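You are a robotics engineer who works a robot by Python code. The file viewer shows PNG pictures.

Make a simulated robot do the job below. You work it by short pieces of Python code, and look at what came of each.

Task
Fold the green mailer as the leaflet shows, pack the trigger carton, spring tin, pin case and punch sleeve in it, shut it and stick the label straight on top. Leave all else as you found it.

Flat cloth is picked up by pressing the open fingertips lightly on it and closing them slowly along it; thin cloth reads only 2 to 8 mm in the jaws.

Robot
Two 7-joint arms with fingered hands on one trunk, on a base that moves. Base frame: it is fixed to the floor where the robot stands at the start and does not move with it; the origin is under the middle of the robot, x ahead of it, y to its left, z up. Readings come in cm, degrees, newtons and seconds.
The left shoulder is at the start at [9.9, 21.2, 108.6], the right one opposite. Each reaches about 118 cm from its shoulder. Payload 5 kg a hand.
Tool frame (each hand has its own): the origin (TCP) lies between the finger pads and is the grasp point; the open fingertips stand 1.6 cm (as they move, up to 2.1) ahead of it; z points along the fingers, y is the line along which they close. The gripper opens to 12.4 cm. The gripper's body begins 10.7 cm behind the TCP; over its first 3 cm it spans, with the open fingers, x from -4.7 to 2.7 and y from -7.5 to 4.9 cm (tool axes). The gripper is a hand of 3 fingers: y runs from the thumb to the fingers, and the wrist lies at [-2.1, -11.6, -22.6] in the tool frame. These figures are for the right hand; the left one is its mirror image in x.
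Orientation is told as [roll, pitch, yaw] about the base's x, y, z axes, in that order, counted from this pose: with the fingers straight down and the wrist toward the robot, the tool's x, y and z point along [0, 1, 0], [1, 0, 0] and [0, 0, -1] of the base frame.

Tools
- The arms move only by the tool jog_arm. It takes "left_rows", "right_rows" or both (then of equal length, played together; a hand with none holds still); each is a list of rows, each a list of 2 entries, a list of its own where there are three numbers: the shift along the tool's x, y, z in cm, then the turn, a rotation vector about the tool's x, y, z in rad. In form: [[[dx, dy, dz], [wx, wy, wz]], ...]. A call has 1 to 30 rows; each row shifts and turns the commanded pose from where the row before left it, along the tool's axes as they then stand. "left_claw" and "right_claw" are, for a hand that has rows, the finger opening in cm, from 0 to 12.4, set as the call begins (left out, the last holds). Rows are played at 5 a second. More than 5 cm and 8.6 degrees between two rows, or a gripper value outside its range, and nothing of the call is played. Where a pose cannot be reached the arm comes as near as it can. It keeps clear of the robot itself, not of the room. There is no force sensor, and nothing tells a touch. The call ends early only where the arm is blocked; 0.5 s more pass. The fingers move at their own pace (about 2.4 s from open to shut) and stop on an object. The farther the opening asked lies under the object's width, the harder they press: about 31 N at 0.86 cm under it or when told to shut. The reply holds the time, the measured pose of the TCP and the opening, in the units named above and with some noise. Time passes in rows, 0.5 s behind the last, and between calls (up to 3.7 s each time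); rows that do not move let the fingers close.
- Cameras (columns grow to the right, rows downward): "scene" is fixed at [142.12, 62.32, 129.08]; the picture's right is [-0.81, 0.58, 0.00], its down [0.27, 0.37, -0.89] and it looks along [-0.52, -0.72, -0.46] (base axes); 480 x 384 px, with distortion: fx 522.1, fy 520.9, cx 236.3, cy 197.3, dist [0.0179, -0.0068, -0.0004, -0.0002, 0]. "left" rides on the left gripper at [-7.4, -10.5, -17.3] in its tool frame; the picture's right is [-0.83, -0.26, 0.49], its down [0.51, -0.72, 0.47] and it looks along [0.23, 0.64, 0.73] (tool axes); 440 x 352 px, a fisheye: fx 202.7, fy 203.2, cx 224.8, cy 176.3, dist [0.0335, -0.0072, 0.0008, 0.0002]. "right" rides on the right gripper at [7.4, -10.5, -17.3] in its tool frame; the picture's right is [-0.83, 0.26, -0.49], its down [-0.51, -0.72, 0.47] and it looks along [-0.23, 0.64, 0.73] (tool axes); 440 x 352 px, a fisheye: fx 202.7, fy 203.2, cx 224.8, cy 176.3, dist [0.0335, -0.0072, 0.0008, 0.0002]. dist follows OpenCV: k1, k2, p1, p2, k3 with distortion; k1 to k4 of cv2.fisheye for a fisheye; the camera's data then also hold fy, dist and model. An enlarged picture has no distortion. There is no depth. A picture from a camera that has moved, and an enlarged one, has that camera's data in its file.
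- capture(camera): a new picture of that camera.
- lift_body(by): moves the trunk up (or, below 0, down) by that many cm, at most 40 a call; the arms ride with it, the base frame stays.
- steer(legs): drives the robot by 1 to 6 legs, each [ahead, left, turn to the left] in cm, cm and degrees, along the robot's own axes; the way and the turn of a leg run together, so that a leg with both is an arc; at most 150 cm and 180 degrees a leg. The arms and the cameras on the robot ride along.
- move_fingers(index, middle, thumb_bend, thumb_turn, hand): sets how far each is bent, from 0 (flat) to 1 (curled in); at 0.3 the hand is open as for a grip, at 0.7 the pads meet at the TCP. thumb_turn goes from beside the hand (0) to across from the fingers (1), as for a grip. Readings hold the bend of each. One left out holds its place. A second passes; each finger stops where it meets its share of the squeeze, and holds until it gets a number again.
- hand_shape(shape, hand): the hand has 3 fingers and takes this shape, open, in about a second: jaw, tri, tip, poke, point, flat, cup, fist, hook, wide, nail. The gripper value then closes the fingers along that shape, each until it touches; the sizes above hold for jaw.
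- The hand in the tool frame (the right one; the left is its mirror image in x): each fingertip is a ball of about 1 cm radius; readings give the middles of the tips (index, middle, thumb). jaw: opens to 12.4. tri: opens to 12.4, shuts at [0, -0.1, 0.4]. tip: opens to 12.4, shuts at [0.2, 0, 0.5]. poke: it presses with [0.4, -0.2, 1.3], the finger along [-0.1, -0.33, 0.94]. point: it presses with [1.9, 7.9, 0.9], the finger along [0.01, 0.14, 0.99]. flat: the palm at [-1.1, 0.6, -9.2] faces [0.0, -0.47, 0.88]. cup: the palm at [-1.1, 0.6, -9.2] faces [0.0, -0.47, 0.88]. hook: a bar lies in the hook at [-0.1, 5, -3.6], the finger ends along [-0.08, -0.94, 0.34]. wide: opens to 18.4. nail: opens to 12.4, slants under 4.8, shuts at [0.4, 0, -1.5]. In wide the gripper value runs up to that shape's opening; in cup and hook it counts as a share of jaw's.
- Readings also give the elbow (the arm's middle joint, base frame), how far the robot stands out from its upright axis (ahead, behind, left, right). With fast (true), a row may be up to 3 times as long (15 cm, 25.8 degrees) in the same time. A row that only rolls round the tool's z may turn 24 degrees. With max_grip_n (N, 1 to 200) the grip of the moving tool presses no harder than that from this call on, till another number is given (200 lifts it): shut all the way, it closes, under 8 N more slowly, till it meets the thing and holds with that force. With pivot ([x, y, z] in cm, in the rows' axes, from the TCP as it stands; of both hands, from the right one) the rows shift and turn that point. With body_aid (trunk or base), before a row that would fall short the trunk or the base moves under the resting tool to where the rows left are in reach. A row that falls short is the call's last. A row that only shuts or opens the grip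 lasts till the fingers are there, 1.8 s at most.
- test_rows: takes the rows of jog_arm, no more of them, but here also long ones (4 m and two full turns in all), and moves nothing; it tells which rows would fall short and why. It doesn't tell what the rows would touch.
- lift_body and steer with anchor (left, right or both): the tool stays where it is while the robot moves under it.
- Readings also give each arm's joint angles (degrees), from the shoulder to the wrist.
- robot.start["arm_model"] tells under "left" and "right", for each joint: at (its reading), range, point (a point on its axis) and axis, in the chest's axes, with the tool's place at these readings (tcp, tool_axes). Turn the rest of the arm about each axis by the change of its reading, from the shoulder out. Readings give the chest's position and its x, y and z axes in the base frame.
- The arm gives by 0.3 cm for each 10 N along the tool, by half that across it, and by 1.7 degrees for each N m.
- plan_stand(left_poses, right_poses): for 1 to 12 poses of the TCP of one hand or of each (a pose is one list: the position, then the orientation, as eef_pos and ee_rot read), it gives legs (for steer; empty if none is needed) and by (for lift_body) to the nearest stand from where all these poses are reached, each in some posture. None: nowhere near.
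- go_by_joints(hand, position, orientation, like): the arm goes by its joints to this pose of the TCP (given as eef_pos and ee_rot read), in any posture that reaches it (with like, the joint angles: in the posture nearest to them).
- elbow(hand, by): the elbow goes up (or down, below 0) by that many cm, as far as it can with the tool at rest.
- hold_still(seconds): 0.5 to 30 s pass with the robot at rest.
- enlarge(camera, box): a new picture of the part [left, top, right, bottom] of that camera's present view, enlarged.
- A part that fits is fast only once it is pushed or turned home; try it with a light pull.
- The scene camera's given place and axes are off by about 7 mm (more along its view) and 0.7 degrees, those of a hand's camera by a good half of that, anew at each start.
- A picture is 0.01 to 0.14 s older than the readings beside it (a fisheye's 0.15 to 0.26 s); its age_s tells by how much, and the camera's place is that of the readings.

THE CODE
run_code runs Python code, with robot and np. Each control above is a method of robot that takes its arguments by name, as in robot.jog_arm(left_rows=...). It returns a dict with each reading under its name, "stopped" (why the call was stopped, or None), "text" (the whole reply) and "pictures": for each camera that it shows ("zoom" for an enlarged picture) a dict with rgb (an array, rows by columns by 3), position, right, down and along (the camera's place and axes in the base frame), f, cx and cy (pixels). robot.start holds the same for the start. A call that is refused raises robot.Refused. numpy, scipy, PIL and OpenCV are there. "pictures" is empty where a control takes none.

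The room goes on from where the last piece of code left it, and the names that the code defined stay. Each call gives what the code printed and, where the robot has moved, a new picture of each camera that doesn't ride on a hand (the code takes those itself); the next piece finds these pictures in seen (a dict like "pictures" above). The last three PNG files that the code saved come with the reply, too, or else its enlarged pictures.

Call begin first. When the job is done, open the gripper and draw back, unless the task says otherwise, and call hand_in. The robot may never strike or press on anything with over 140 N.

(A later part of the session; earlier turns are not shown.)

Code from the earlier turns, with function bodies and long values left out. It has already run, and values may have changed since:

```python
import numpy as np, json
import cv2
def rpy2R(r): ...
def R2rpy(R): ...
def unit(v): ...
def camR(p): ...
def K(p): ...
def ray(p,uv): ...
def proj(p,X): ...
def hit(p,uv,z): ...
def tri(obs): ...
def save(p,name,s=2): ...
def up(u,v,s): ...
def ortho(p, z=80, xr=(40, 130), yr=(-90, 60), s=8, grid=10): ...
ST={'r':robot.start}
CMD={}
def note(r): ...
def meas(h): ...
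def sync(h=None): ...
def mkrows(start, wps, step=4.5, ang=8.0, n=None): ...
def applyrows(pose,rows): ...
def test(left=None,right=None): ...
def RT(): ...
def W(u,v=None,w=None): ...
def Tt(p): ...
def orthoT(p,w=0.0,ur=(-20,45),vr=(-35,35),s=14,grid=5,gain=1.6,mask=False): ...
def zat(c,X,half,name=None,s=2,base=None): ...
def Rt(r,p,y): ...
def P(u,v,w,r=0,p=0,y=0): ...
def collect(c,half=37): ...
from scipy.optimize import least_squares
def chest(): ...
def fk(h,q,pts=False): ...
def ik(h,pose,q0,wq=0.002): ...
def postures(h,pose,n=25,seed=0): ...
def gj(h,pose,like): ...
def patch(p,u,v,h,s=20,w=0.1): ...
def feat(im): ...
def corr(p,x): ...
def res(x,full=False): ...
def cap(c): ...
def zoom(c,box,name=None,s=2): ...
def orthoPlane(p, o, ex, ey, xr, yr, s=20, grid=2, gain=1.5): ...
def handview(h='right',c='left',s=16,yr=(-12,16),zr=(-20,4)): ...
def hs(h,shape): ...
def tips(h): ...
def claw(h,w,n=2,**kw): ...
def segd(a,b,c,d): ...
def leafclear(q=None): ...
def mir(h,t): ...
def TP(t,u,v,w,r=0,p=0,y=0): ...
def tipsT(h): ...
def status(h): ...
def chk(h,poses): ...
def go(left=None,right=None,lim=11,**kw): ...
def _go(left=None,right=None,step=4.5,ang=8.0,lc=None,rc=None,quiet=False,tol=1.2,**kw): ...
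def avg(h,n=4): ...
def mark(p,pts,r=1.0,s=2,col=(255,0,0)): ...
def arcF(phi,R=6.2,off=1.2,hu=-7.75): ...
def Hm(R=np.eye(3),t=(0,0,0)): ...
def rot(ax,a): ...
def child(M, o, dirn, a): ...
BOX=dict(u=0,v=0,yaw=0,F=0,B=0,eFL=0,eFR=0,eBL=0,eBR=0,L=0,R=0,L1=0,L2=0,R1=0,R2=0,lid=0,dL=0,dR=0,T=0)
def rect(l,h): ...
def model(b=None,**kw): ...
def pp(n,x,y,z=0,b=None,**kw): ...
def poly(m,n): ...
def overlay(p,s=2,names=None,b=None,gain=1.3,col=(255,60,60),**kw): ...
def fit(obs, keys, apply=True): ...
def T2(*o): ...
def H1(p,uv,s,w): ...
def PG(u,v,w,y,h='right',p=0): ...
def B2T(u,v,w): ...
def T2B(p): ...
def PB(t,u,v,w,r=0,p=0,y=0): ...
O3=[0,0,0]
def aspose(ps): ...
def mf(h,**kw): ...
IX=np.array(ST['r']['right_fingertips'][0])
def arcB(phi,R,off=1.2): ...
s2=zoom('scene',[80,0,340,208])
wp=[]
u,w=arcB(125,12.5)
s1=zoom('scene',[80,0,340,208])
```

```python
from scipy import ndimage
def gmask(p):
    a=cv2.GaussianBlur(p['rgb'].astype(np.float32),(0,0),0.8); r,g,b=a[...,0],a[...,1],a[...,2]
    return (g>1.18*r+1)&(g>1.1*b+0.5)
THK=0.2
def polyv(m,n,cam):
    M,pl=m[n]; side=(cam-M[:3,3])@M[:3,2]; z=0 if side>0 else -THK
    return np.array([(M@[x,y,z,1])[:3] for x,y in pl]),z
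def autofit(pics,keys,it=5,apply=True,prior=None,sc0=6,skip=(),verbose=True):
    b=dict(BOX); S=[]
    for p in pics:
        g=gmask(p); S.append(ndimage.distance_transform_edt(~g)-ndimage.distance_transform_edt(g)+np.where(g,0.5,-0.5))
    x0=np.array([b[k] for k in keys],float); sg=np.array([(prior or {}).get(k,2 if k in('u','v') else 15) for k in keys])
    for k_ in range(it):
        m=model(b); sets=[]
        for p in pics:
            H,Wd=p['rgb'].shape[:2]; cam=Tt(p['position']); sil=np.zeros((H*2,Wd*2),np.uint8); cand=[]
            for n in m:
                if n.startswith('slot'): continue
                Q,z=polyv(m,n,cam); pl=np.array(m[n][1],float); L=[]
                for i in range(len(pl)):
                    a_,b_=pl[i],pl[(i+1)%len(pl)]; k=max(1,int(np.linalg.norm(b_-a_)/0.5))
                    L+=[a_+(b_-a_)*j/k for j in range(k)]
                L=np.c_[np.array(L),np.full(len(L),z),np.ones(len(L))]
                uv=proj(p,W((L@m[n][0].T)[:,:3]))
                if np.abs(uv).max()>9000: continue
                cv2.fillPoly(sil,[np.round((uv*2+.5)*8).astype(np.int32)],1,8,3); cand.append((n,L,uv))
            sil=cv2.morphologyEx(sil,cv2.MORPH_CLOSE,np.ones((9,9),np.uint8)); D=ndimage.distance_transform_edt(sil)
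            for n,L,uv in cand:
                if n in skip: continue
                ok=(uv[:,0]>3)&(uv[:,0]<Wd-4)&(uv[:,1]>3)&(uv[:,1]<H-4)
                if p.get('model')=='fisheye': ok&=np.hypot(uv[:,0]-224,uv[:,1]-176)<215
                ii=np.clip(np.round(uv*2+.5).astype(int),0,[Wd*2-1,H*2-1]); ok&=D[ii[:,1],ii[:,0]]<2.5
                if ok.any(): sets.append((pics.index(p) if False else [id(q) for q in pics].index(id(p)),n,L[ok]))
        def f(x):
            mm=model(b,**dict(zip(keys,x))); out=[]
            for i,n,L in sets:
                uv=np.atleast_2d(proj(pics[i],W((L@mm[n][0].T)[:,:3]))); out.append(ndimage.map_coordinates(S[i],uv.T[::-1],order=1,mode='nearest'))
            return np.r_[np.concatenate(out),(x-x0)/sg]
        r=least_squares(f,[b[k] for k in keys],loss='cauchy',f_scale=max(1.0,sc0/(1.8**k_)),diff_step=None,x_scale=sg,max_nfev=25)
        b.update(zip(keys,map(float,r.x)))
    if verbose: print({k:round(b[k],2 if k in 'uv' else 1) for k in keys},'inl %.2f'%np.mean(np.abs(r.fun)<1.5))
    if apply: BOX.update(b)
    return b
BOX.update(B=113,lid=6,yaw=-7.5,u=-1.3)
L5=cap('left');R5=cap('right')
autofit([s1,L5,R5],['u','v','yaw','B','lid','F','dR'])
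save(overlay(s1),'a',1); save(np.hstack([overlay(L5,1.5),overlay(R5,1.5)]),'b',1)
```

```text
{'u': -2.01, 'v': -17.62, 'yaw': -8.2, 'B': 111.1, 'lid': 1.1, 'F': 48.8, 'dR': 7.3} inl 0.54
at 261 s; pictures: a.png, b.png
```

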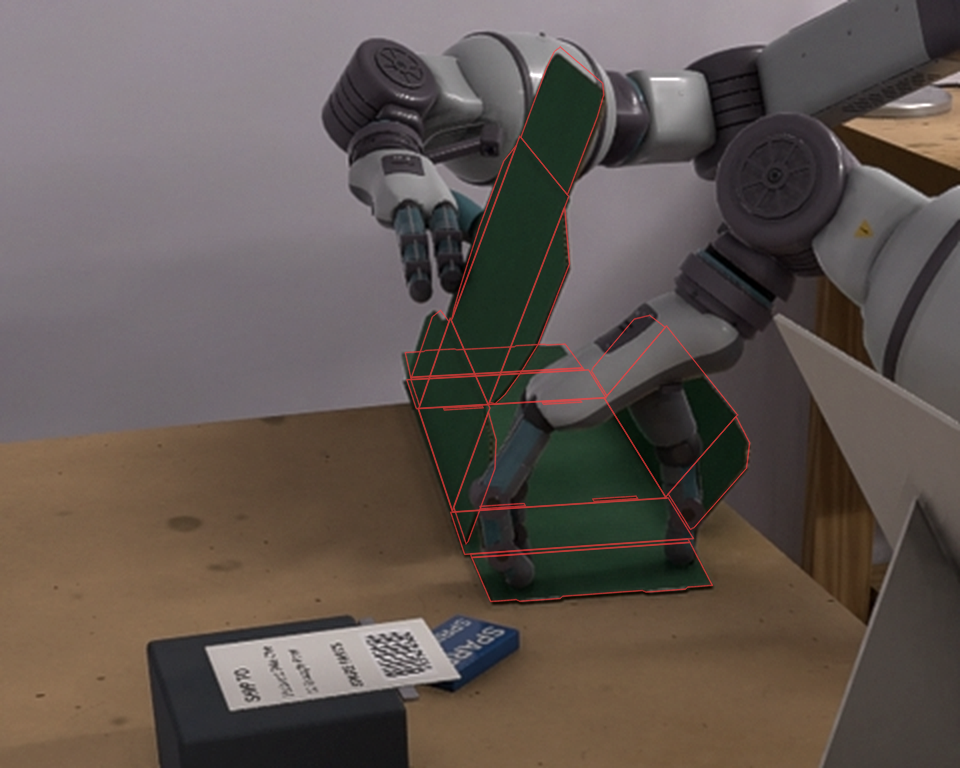

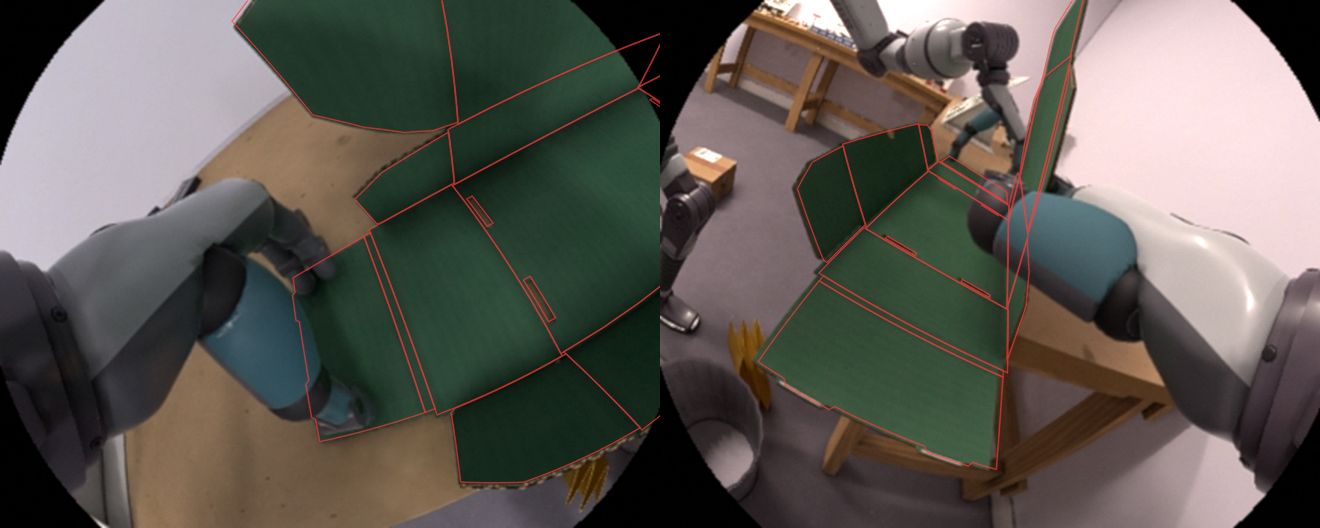

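```python
wp=[]
for phi in (120,128,136):
    u,w=arcB(phi,12.5); wp.append(PB(IX,u,-10.0,w,0,-22,85))
go(right=wp,step=1.0)
BOX.update(B=128)
def look(keys,cams=('left','right'),box=(80,0,340,208),show=True,**kw):
    global PICS
    PICS=[zoom('scene',box)]+[cap(c) for c in cams]
    if keys: autofit(PICS,keys,**kw)
    if show:
        save(overlay(PICS[0]),'a',1)
        if cams: save(np.hstack([overlay(p,1.5) for p in PICS[1:]]),'b',1)
look(['u','v','yaw','B','lid','F'])
```

```text
right T [ -4.48 -37.69   2.06] rpy [  0.3 -22.3  76.6] err [ 0.02 -0.07 -0.11] aerr [ 0.4  0.2 -0.1] w 6.74 tips [[-4.05, -27.62, 9.79], [-0.49, -27.16, 9.3], [-8.9, -34.29, 9.58]] elb [-47. -75.  16.] 
{'u': -4.46, 'v': -17.52, 'yaw': -13.4, 'B': 121.5, 'lid': 1.5, 'F': 51.2} inl 0.45
at 263 s; pictures: scene, a.png, b.png
```

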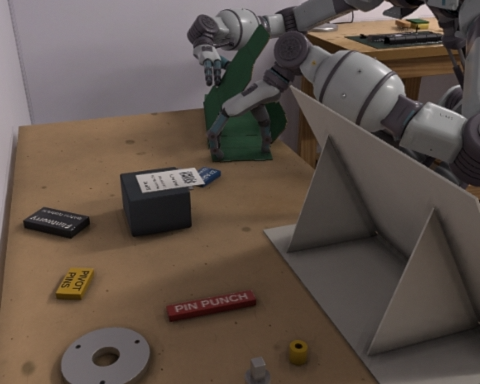

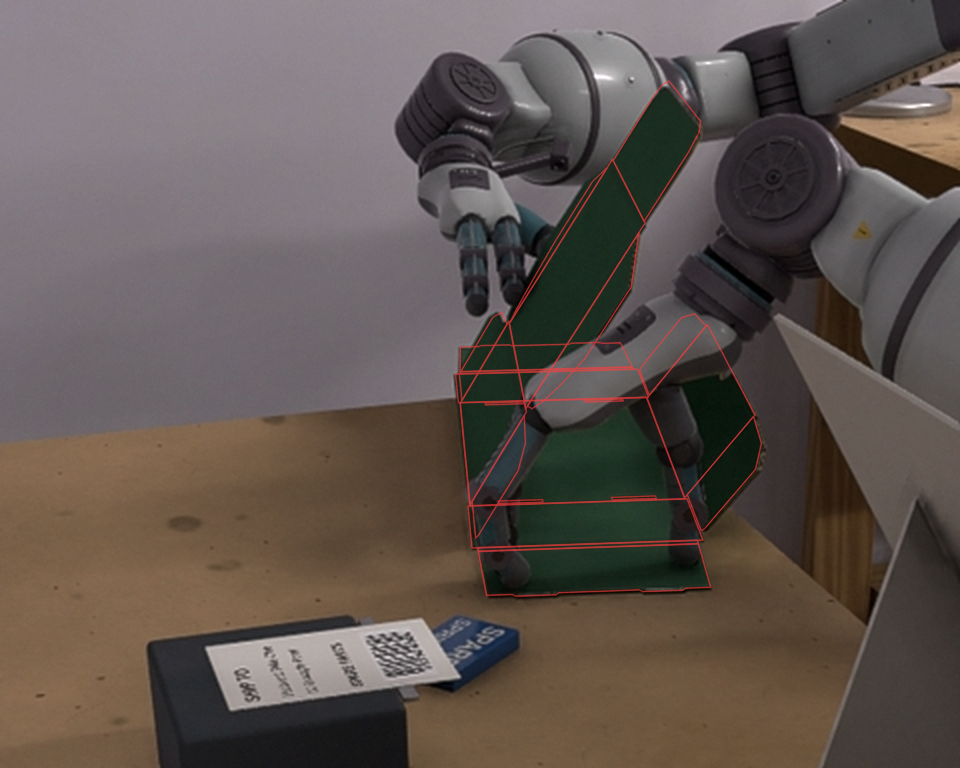

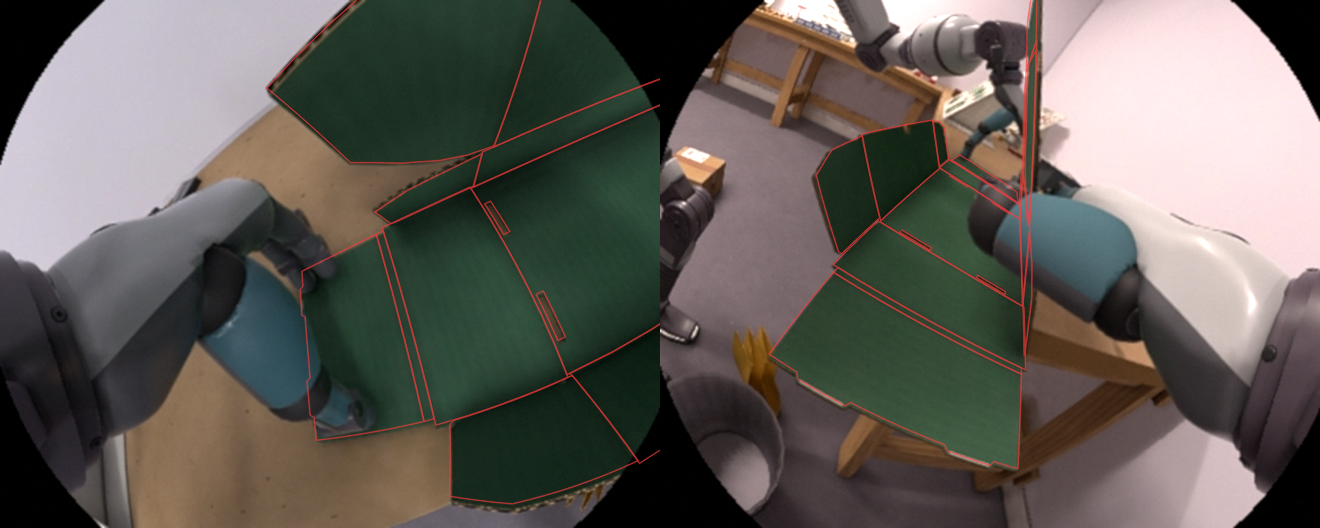

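```python
p,R=CMD['right']
go(right=(p+[0,0,-3.2],R),step=0.8)
BOX.update(B=130); look(['u','v','yaw','B','lid','F'],show=False); sA=overlay(PICS[0],1.4)
wp=[]
for phi in (125,110,95,80,70):
    u,w=arcB(phi,12.5); wp.append(PB(IX,u,-10.5,w,0,-22,85))
go(right=wp,step=1.5)
BOX.update(B=93,lid=0); look(['u','v','yaw','B','lid','F'])
save(np.hstack([sA,overlay(PICS[0],1.4)]),'a',1)
```

```text
right T [ -4.5  -37.77  -1.24] rpy [  0.5 -22.3  76.5] err [ 0.   -0.15 -0.21] aerr [ 0.4  0.4 -0.2] w 6.57 tips [[-4.16, -27.7, 6.65], [-0.48, -27.25, 6.0], [-8.64, -34.33, 6.3]] elb [-47. -74.  15.] 
{'u': -5.27, 'v': -17.47, 'yaw': -14.4, 'B': 134.0, 'lid': -8.5, 'F': 51.2} inl 0.30
right T [  3.08 -40.92   3.85] rpy [  0.4 -21.9  70.6] err [ 0.    0.03 -0.11] aerr [0.  0.4 0.2] w 6.74 tips [[4.85, -31.05, 11.07], [8.16, -30.82, 11.01], [-1.07, -36.97, 11.27]] elb [-43. -73.  15.] 
{'u': -5.95, 'v': -17.3, 'yaw': -16.7, 'B': 86.6, 'lid': -1.1, 'F': 49.9} inl 0.53
at 268 s; pictures: scene, b.png, a.png
```

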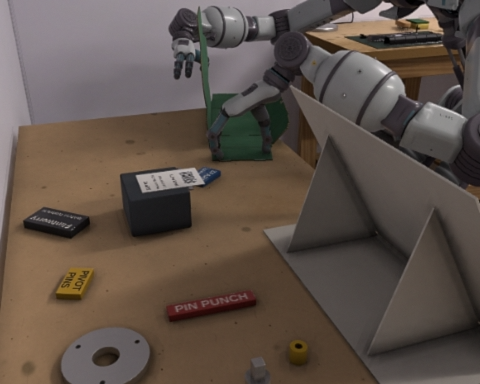

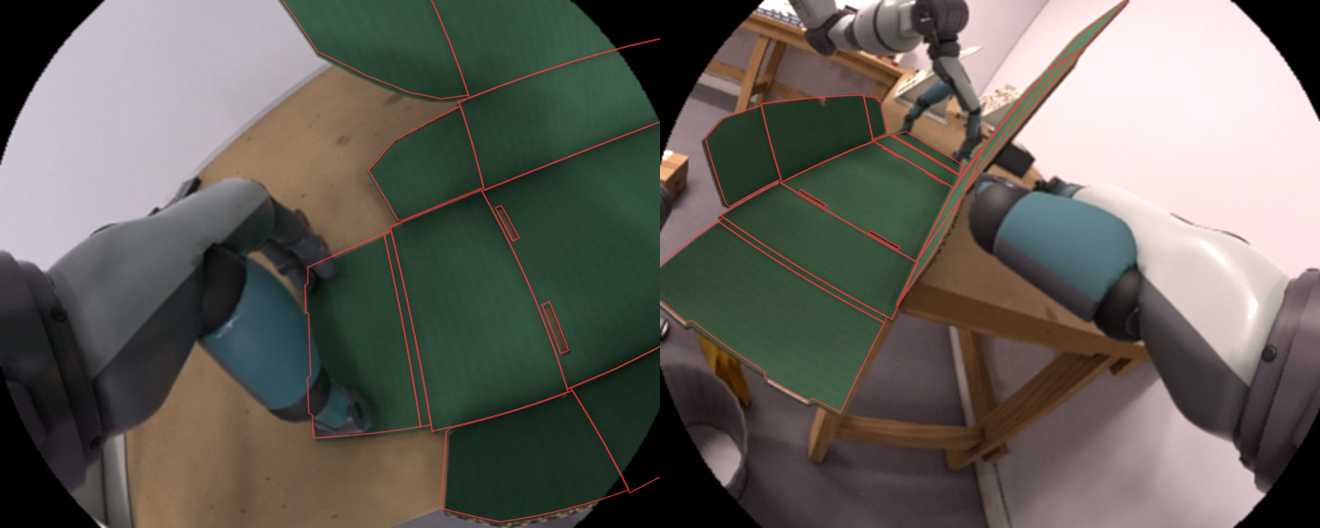

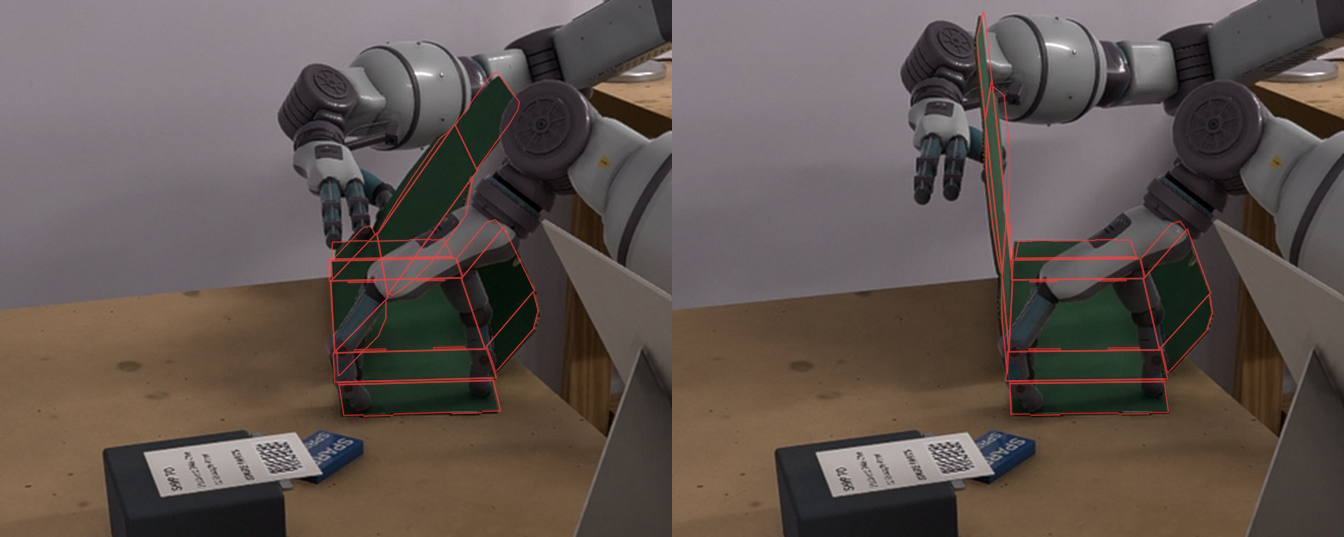

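```python
print(ST['r']['time_s'])
pL=Tt(CMD['left'][0])
go(left=P(pL[0],pL[1],6,0,0,-4),right=[PB(IX,14,-24,14,0,-15,85),PB(IX,0,-30,16,0,-10,75)],step=3)
go(left=P(-4,12,14,0,0,-40))
r=note(robot.steer(legs=[[-13,0,0]])); sync(); print(Tt(list(r['robot x, y, heading'][:2])+[80]),r['robot x, y, heading'])
MX=np.array([-1.42,13.08,-2.47])
chk('left',[PB(O3,3,0,12,12,-1.5,-90),PB(O3,3.3,0,1.3,12,-1.5,-90)])
chk('right',[PB(MX,-17,-8,10,0,-15,55),PB(MX,-15,-1,3,0,-15,55),PB(MX,-3.5,-1,5,0,-15,55)])
look(['u','v','yaw','B','lid','F']); print(ST['r']['time_s'])
```

```text
268.0
left T [1.53 6.97 6.2 ] rpy [ 0.3 -0.3 -3.8] err [-0.15  0.2   0.2 ] aerr [ 0.3 -0.3  0.2] w 9.39 tips [[7.16, 5.71, 5.76], [7.28, 8.07, 5.85], [-4.3, 7.33, 5.77]] elb [-35.  43.  12.] leaf 24.6
right T [-19.26 -56.51  10.77] rpy [ 0.3 -9.8 58.2] err [-0.12  0.08 -0.  ] aerr [-0.   0.4 -0. ] w 6.7 tips [[-14.73, -46.15, 15.75], [-11.47, -46.67, 15.42], [-21.36, -50.57, 17.47]] elb [-65. -79.  49.] 
left T [-4.2  12.1  13.93] rpy [ -0.1  -0.4 -40. ] err [-0.2   0.1  -0.07] aerr [-0.3 -0.2 -0. ] w 9.39 tips [[-0.41, 7.75, 13.5], [1.08, 9.58, 13.58], [-8.69, 15.83, 13.49]] elb [-41.  50.  19.] leaf 26.0
STOPPED: stopped in leg 1: the robot was blocked (the scanner: something stands in an arm's way); the commanded pose is now the measured one
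[-77.17 -12.34   0.  ] [-7.81, -25.88, -16.9]
left e 0.0 [ 92.  21. -48.  93.  84. -85. -52.] margin 30.0 elb [-28.  24.  15.] 28.7
left e 0.0 [ 86.  22. -50.  91.  80. -79. -59.] margin 36.0 elb [-31.  24.  10.] 28.9
right e 7.9 [ 23.  54.  -4. 144.  60. -58.   4.] margin 0.0 elb [-70. -72.   7.] 
right e 2.8 [ 24.  30. -14. 144.  33. -70.   1.] margin 0.0 elb [-71. -57.  -6.] 
right e 0.0 [ 36.  31. -12. 137.  39. -74.   0.] margin 7.0 elb [-63. -57.  -5.] 
{'u': -5.67, 'v': -17.39, 'yaw': -15.7, 'B': 85.3, 'lid': 0.9, 'F': 51.3} inl 0.67
279.6
at 280 s; pictures: scene, a.png, b.png
```

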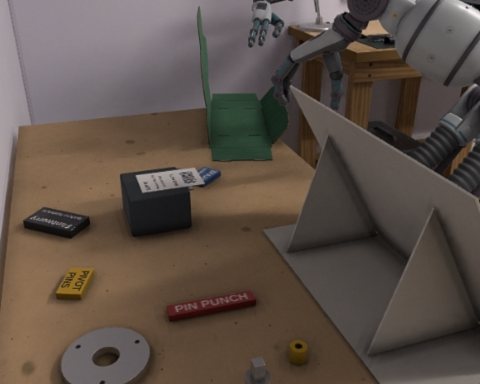

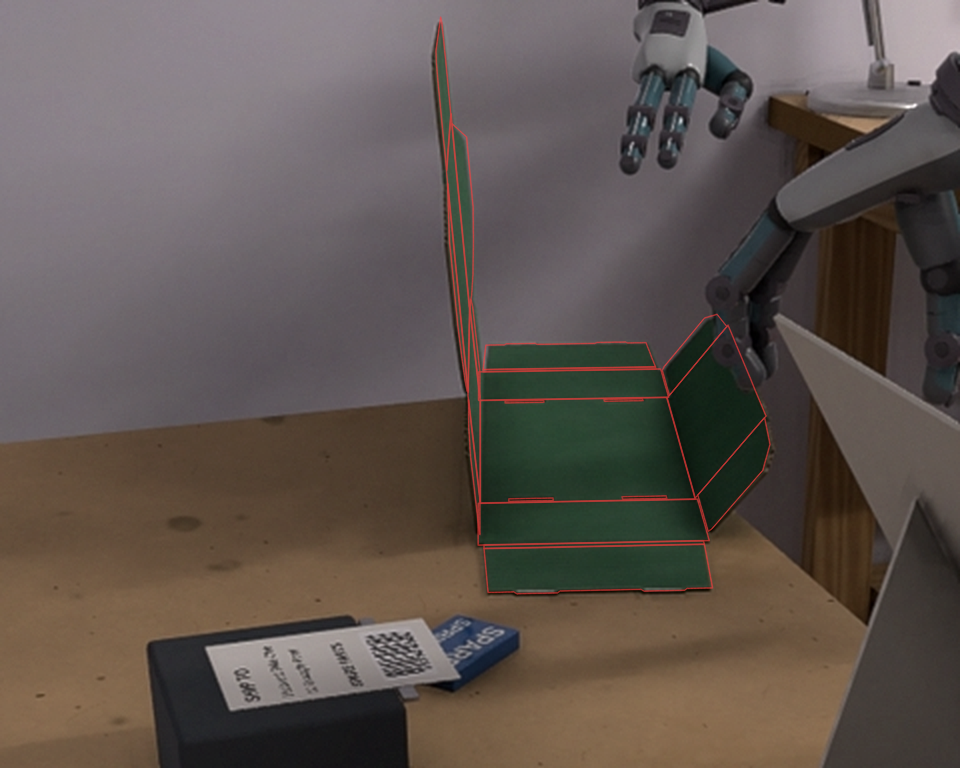

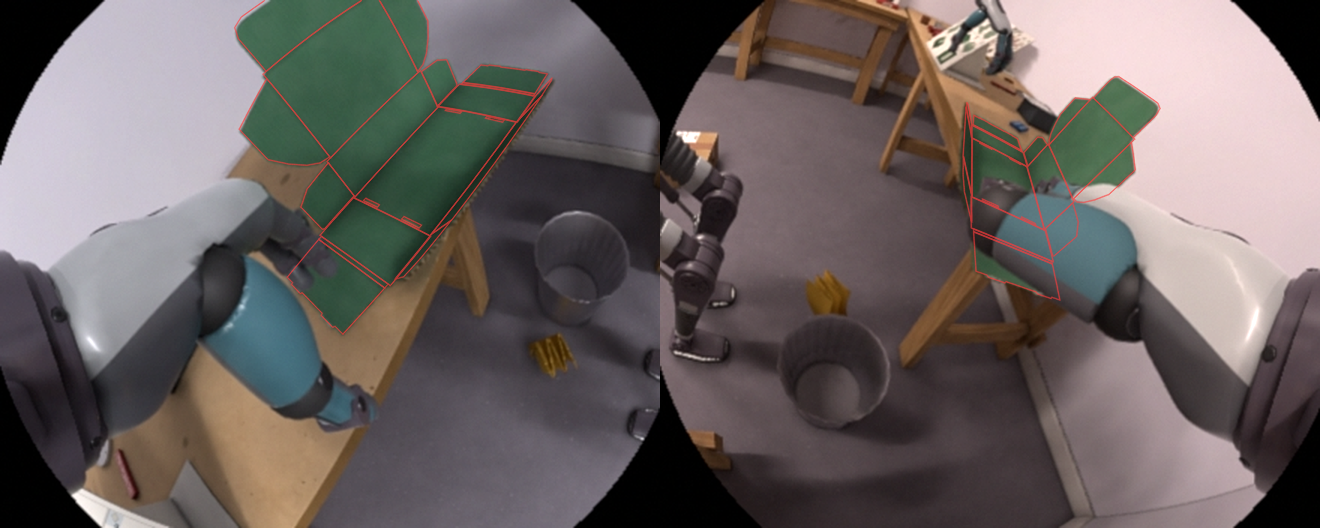

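```python
status('right'); print(ST['r']['right_joint angles'])
def benchclear(q=None):
    p,R,pp_=fk('right',ST['r']['right_joint angles'] if q is None else q,True); e=Tt(pp_[3]); return e
chk('right',[P(-16,-45,16,0,-5,60),PB(O3,1,-8,16,-8,0,85),PB(O3,3.3,0,1.3,-12,-1.5,90)])
ML=mir('left',MX)
chk('left',[PB(ML,-17,8,10,0,-15,-55),PB(ML,-15,1,3,0,-15,-55),PB(ML,-3.5,1,5,0,-15,-55)])
go(right=P(-14,-44,17,0,-3,60))
hs('right','jaw'); hs('left','flat')
s1=zoom('scene',[280,0,480,160]); save(s1,'a')
```

```text
right T [-27.97 -56.4   10.83] rpy [ 0.4 -9.8 58.3] err [0. 0. 0.] aerr [0. 0. 0.] w 6.71 tips [[-23.45, -46.03, 15.81], [-20.19, -46.55, 15.48], [-30.22, -50.38, 17.45]] elb [-74. -79.  49.] 
[63.2, 111.0, -50.8, 122.1, 147.3, -38.5, -74.7]
right e 0.0 [ 86.  81. -47. 118. 107. -60. -29.] margin 26.0 elb [-59. -80.  32.] 
right e 0.0 [100.  52. -58. 113.  84. -71. -16.] margin 31.0 elb [-38. -69.  25.] 
right e 0.0 [ 92.  44. -64. 105.  72. -59. -23.] margin 39.0 elb [-36. -64.  18.] 
left e 0.0 [ 47.  67. -24. 132.  91. -52. -29.] margin 12.0 elb [-61.  53.  17.] 33.1
left e 0.0 [ 48.  55. -32. 131.  75. -53. -24.] margin 13.0 elb [-58.  47.   9.] 34.7
left e 0.0 [ 62.  44. -36. 117.  77. -61. -26.] margin 27.0 elb [-49.  41.   6.] 29.7
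right T [-13.8  -43.76  16.76] rpy [-0.1 -3.  59.9] err [ 0.2   0.24 -0.24] aerr [-0.1 -0.1 -0.1] w 6.74 tips [[-9.34, -32.82, 20.36], [-6.08, -33.29, 19.91], [-15.94, -37.14, 22.73]] elb [-53. -76.  20.]
at 285 s; pictures: scene, a.png
```

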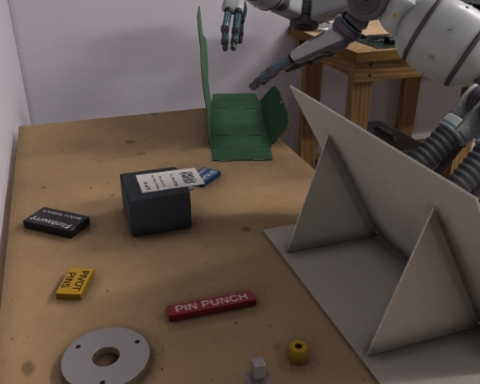

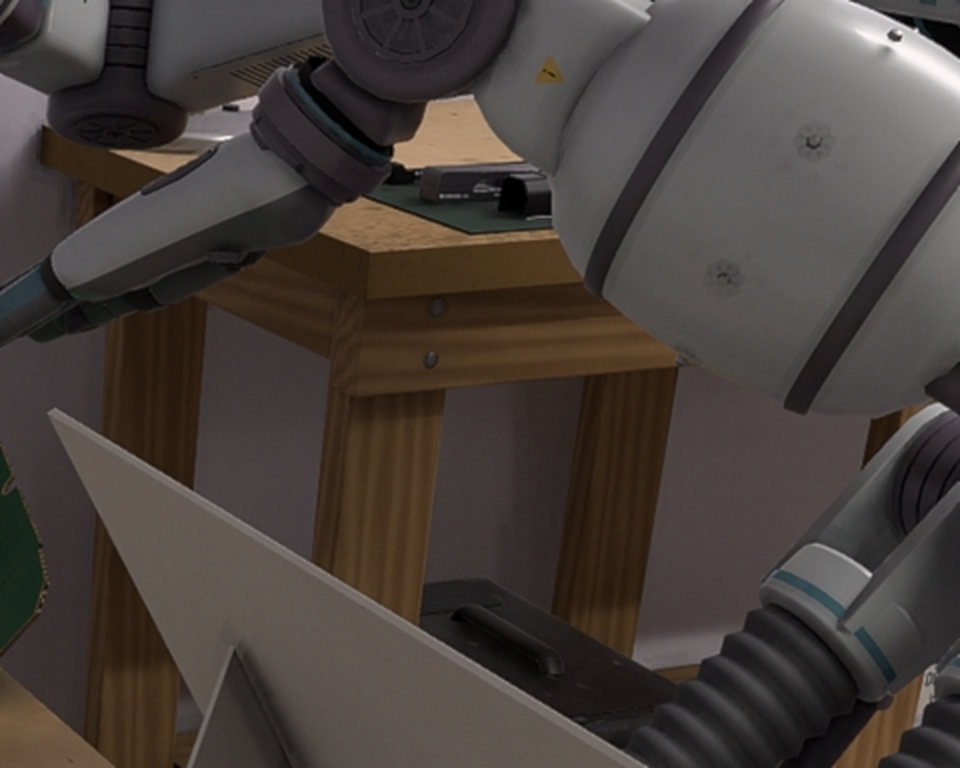

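```python
go(right=[PB(O3,0,-12,16,-8,0,85),PB(O3,2.5,0,12,-12,-1.5,90),PB(O3,3.5,0,3,-12,-1.5,90)],
   left=[P(-16,8,14,0,-5,-55),PB(ML,-16,7,10,0,-15,-55),PB(ML,-16.5,1,3,0,-15,-55)],step=3.5)
go(right=PB(O3,3.5,0,1.15,-12,-1.5,90),step=0.6)
wp=[]
for phi in list(range(50,141,10)):
    u,w=arcF(phi,6.0); wp.append(PB(ML,u,1.5,w,0,-15,-55))
go(left=wp,step=1.2)
BOX['F']=135; look(['u','v','yaw','B','F'])
```

```text
left T [-26.57  -0.94  -2.69] rpy [ -0.1 -15.  -70.5] err [0.03 0.19 0.08] aerr [-0.   0.1  0.1] w 0.0 tips [[-24.42, -11.55, 3.34], [-21.1, -11.67, 2.99], [-29.72, -7.52, 4.64]] elb [-59.  49.  11.] leaf 35.3
right T [ -2.22 -18.21   2.81] rpy [-11.9  -1.4  74.2] err [ 0.08  0.13 -0.19] aerr [-0.1  0.1 -0.2] w 11.74 tips [[-1.2, -11.58, 2.28], [1.31, -11.82, 2.82], [-4.15, -25.19, 2.45]] elb [-37. -58.   9.] 
right T [ -2.34 -18.28   1.48] rpy [-12.   -1.3  74.2] err [-0.05  0.06  0.33] aerr [-0.2  0.1 -0.2] w 12.41 tips [[-1.1, -11.21, 1.1], [1.19, -11.9, 1.48], [-4.17, -25.39, 1.16]] elb [-38. -58.   9.] 
left T [-14.49  -4.05  -0.69] rpy [  0.4 -15.6 -71.4] err [-0.13 -0.01  0.21] aerr [-0.4 -0.6 -0.7] w 0.0 tips [[-12.56, -14.64, 5.44], [-9.27, -15.02, 5.36], [-17.81, -10.53, 6.65]] elb [-49.  43.   7.] leaf 29.5
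{'u': -5.5, 'v': -17.49, 'yaw': -16.5, 'B': 85.1, 'F': 134.7} inl 0.60
at 296 s; pictures: scene, a.png, b.png
```

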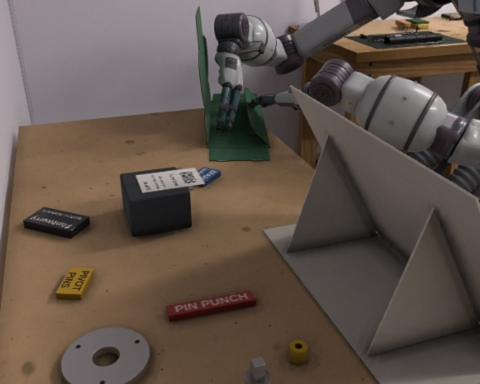

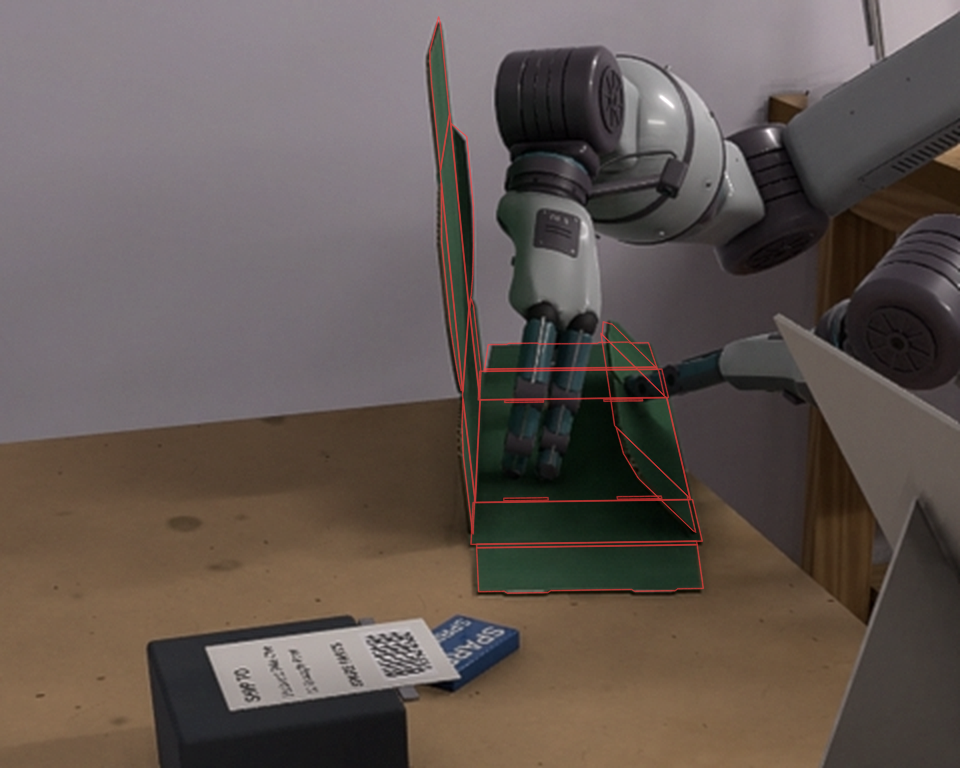

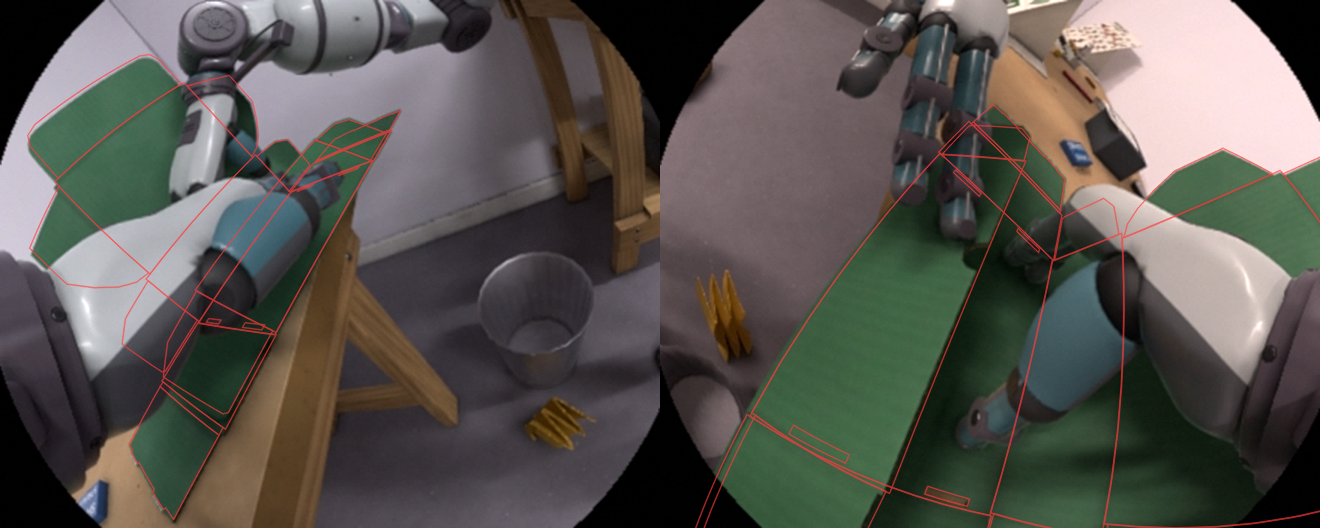

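```python
wp=[]
for phi in (125,110,95,80):
    u,w=arcF(phi,6.0); wp.append(PB(ML,u,1.5,w,0,-15,-55))
wp.append(PB(ML,-13,3,7,0,-15,-55))
go(left=wp,step=1.5)
BOX['F']=92; look(['u','v','yaw','B','F'],show=False)
note(robot.hold_still(seconds=10)); look(['u','v','yaw','B','F'])
```

```text
left T [-22.01   0.02   1.42] rpy [ -0.1 -14.9 -71.3] err [0.26 0.02 0.19] aerr [0.1 0.1 0.1] w 0.0 tips [[-20.01, -10.62, 7.43], [-16.65, -10.84, 7.06], [-25.24, -6.52, 8.74]] elb [-56.  48.  11.] leaf 33.0
{'u': -5.34, 'v': -17.35, 'yaw': -16.4, 'B': 85.4, 'F': 100.6} inl 0.50
{'u': -5.47, 'v': -17.37, 'yaw': -16.6, 'B': 85.1, 'F': 101.1} inl 0.48
at 315 s; pictures: scene, a.png, b.png
```

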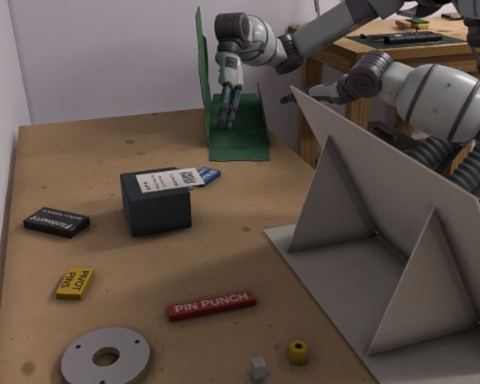

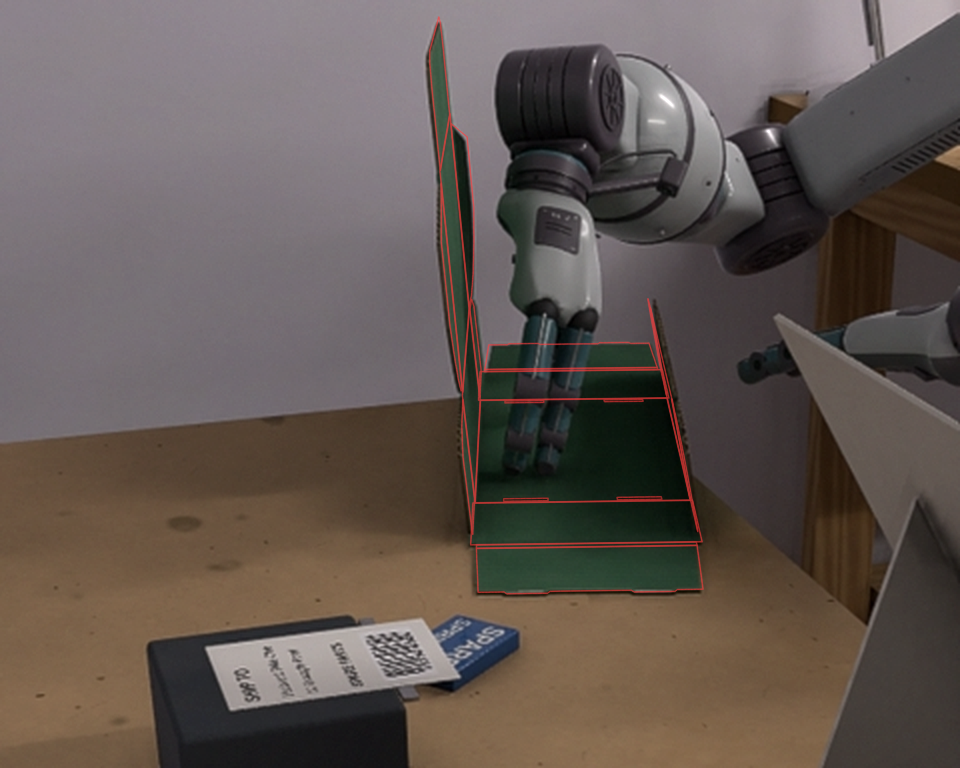

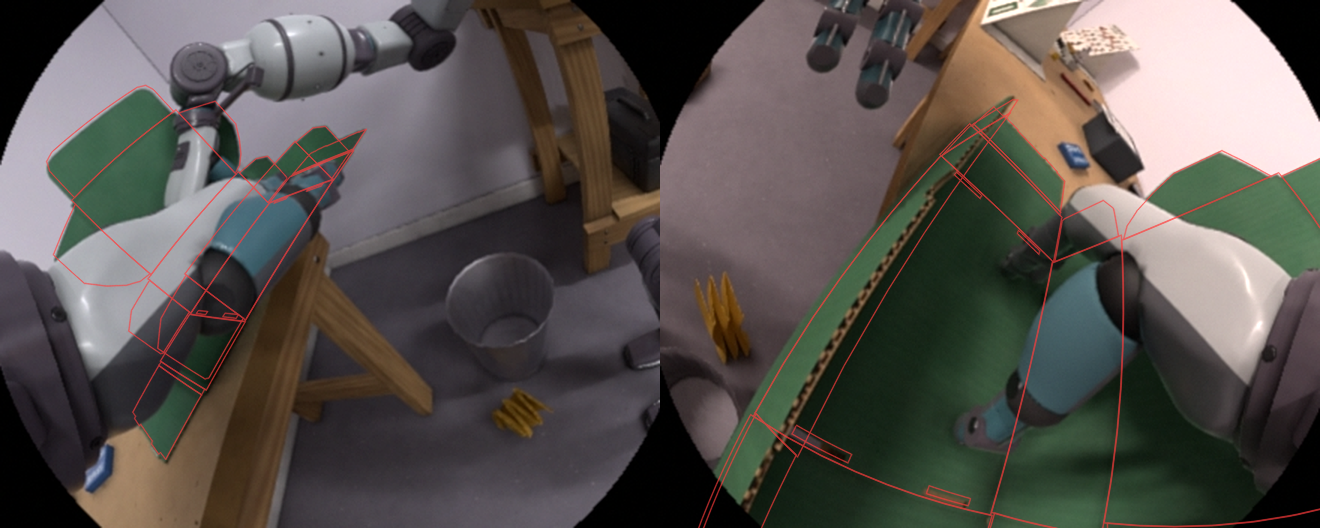

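```python
go(left=PB(ML,-13,8,13,0,-5,-70))
hs('left','poke'); note(robot.hold_still(seconds=1)); tips('left')
PKL=np.array(ST['r']['left_fingertips'][0]); PKR=np.array([0.5,0.06,0.4])
go(left=[PB(PKL,-10,12,12,12,-5,-90),PB(PKL,-5.0,10.5,11,12,-5,-90),PB(PKL,-5.0,10.5,6.4,12,-5,-90)],step=2.5)
wp=[]
for phi in (95,85,75,65,58,52):
    u,w=arcF(phi,6.4,-1.1); wp.append(PB(PKL,u,10.5,w,12,-5,-90))
go(left=wp,step=1.2)
BOX['F']=54; look(['u','v','yaw','B','F'])
```

```text
left T [-17.96   6.83   9.47] rpy [ -0.1  -5.  -86.3] err [-0.12  0.13  0.07] aerr [-0.   0.1  0.2] w 0.0 tips [[-18.72, -4.84, 13.55], [-15.55, -5.83, 12.97], [-22.7, 0.17, 15.8]] elb [-48.  48.  16.] leaf 28.7
left poke 0.0 [0.71, 0.93, 1.0, 1.0] [[-0.53, 0.09, 0.48], [1.33, -0.39, -5.58], [-0.8, -0.55, -4.95]]
left T [-6.83 -5.84  7.09] rpy [  12.    -5.1 -106.5] err [-0.    0.03  0.12] aerr [-0.1  0.   0. ] w 0.0 tips [[-7.27, -5.85, 6.52], [-6.44, -5.02, 12.77], [-8.29, -4.4, 11.7]] elb [-36.  35.  12.] leaf 26.9
left T [-12.33  -4.14   6.45] rpy [  12.1   -5.1 -106.5] err [0.08 0.07 0.06] aerr [-0.1 -0.1  0.1] w 0.0 tips [[-12.66, -4.17, 6.0], [-11.95, -3.32, 12.13], [-13.81, -2.92, 11.14]] elb [-40.  39.  11.] leaf 28.3
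{'u': -5.43, 'v': -17.3, 'yaw': -16.5, 'B': 85.2, 'F': 57.1} inl 0.52
at 328 s; pictures: scene, a.png, b.png
```

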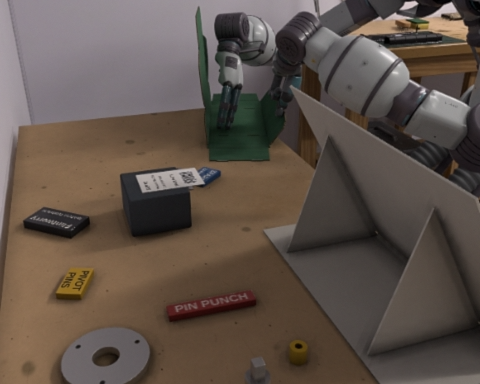

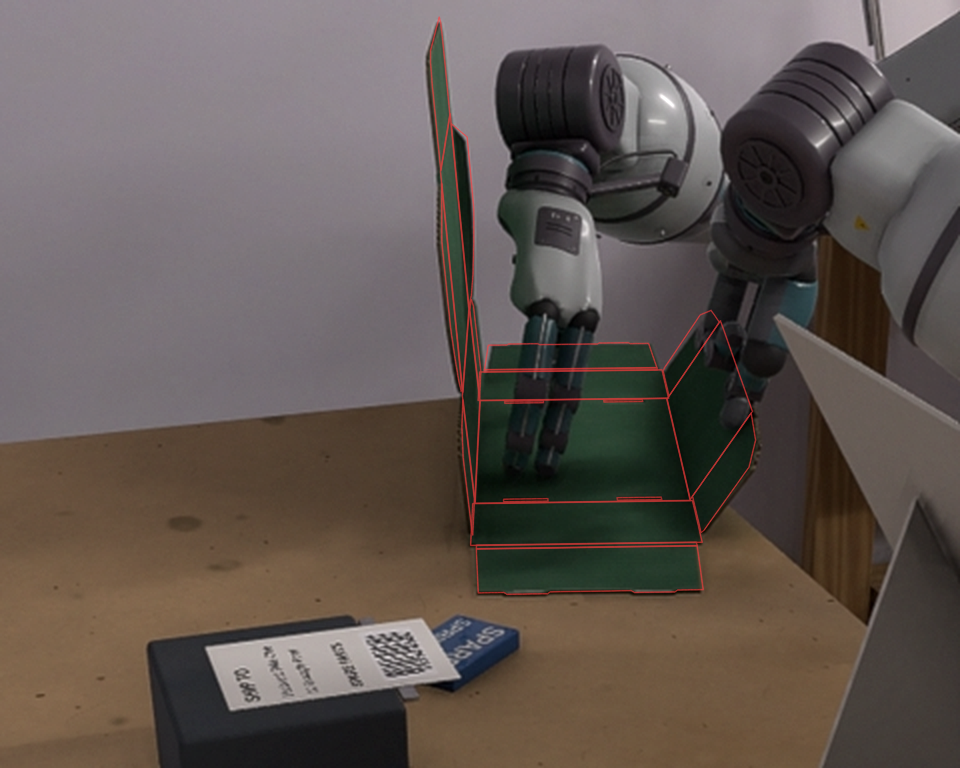

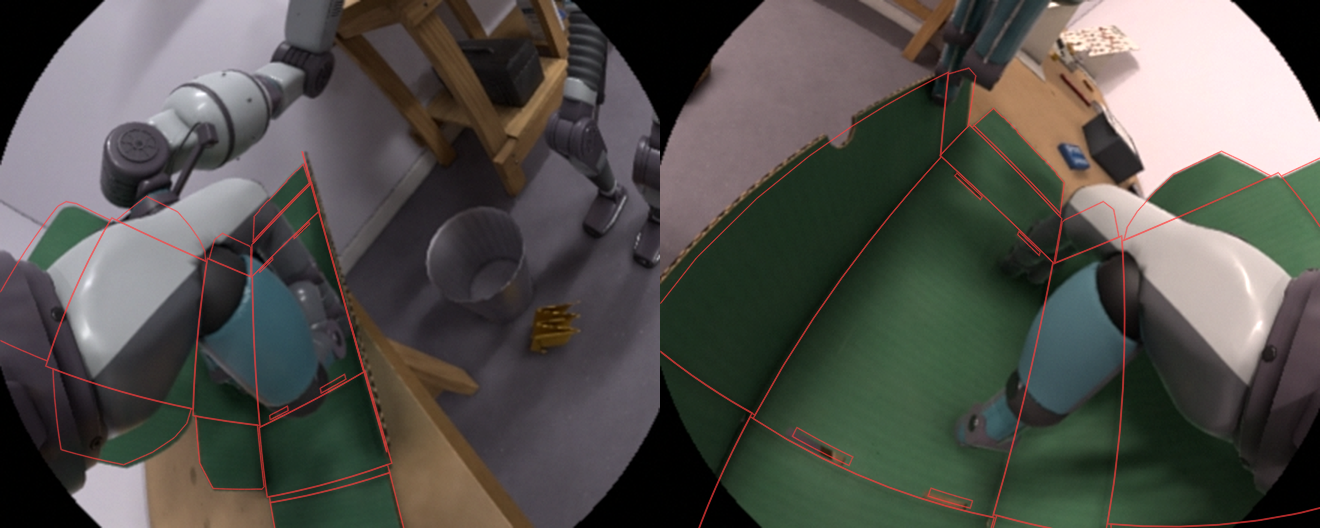

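```python
wp=[]
for phi in (60,75,90,104):
    u,w=arcF(phi,6.4,-1.1); wp.append(PB(PKL,u,10.5,w,12,-5,-90))
wp.append(PB(PKL,u,11.5,12,12,-5,-90))
go(left=wp,step=1.2)
BOX['F']=91; look(['u','v','yaw','B','F'])
```

```text
left T [-6.71 -4.79 12.46] rpy [  12.    -5.1 -106.5] err [-0.06  0.01 -0.11] aerr [-0.1  0.  -0. ] w 0.0 tips [[-7.17, -4.85, 11.99], [-6.32, -3.97, 18.14], [-8.17, -3.58, 17.15]] elb [-35.  35.  14.] leaf 27.2
{'u': -5.47, 'v': -17.32, 'yaw': -16.5, 'B': 85.2, 'F': 69.1} inl 0.53
at 334 s; pictures: scene, a.png, b.png
```

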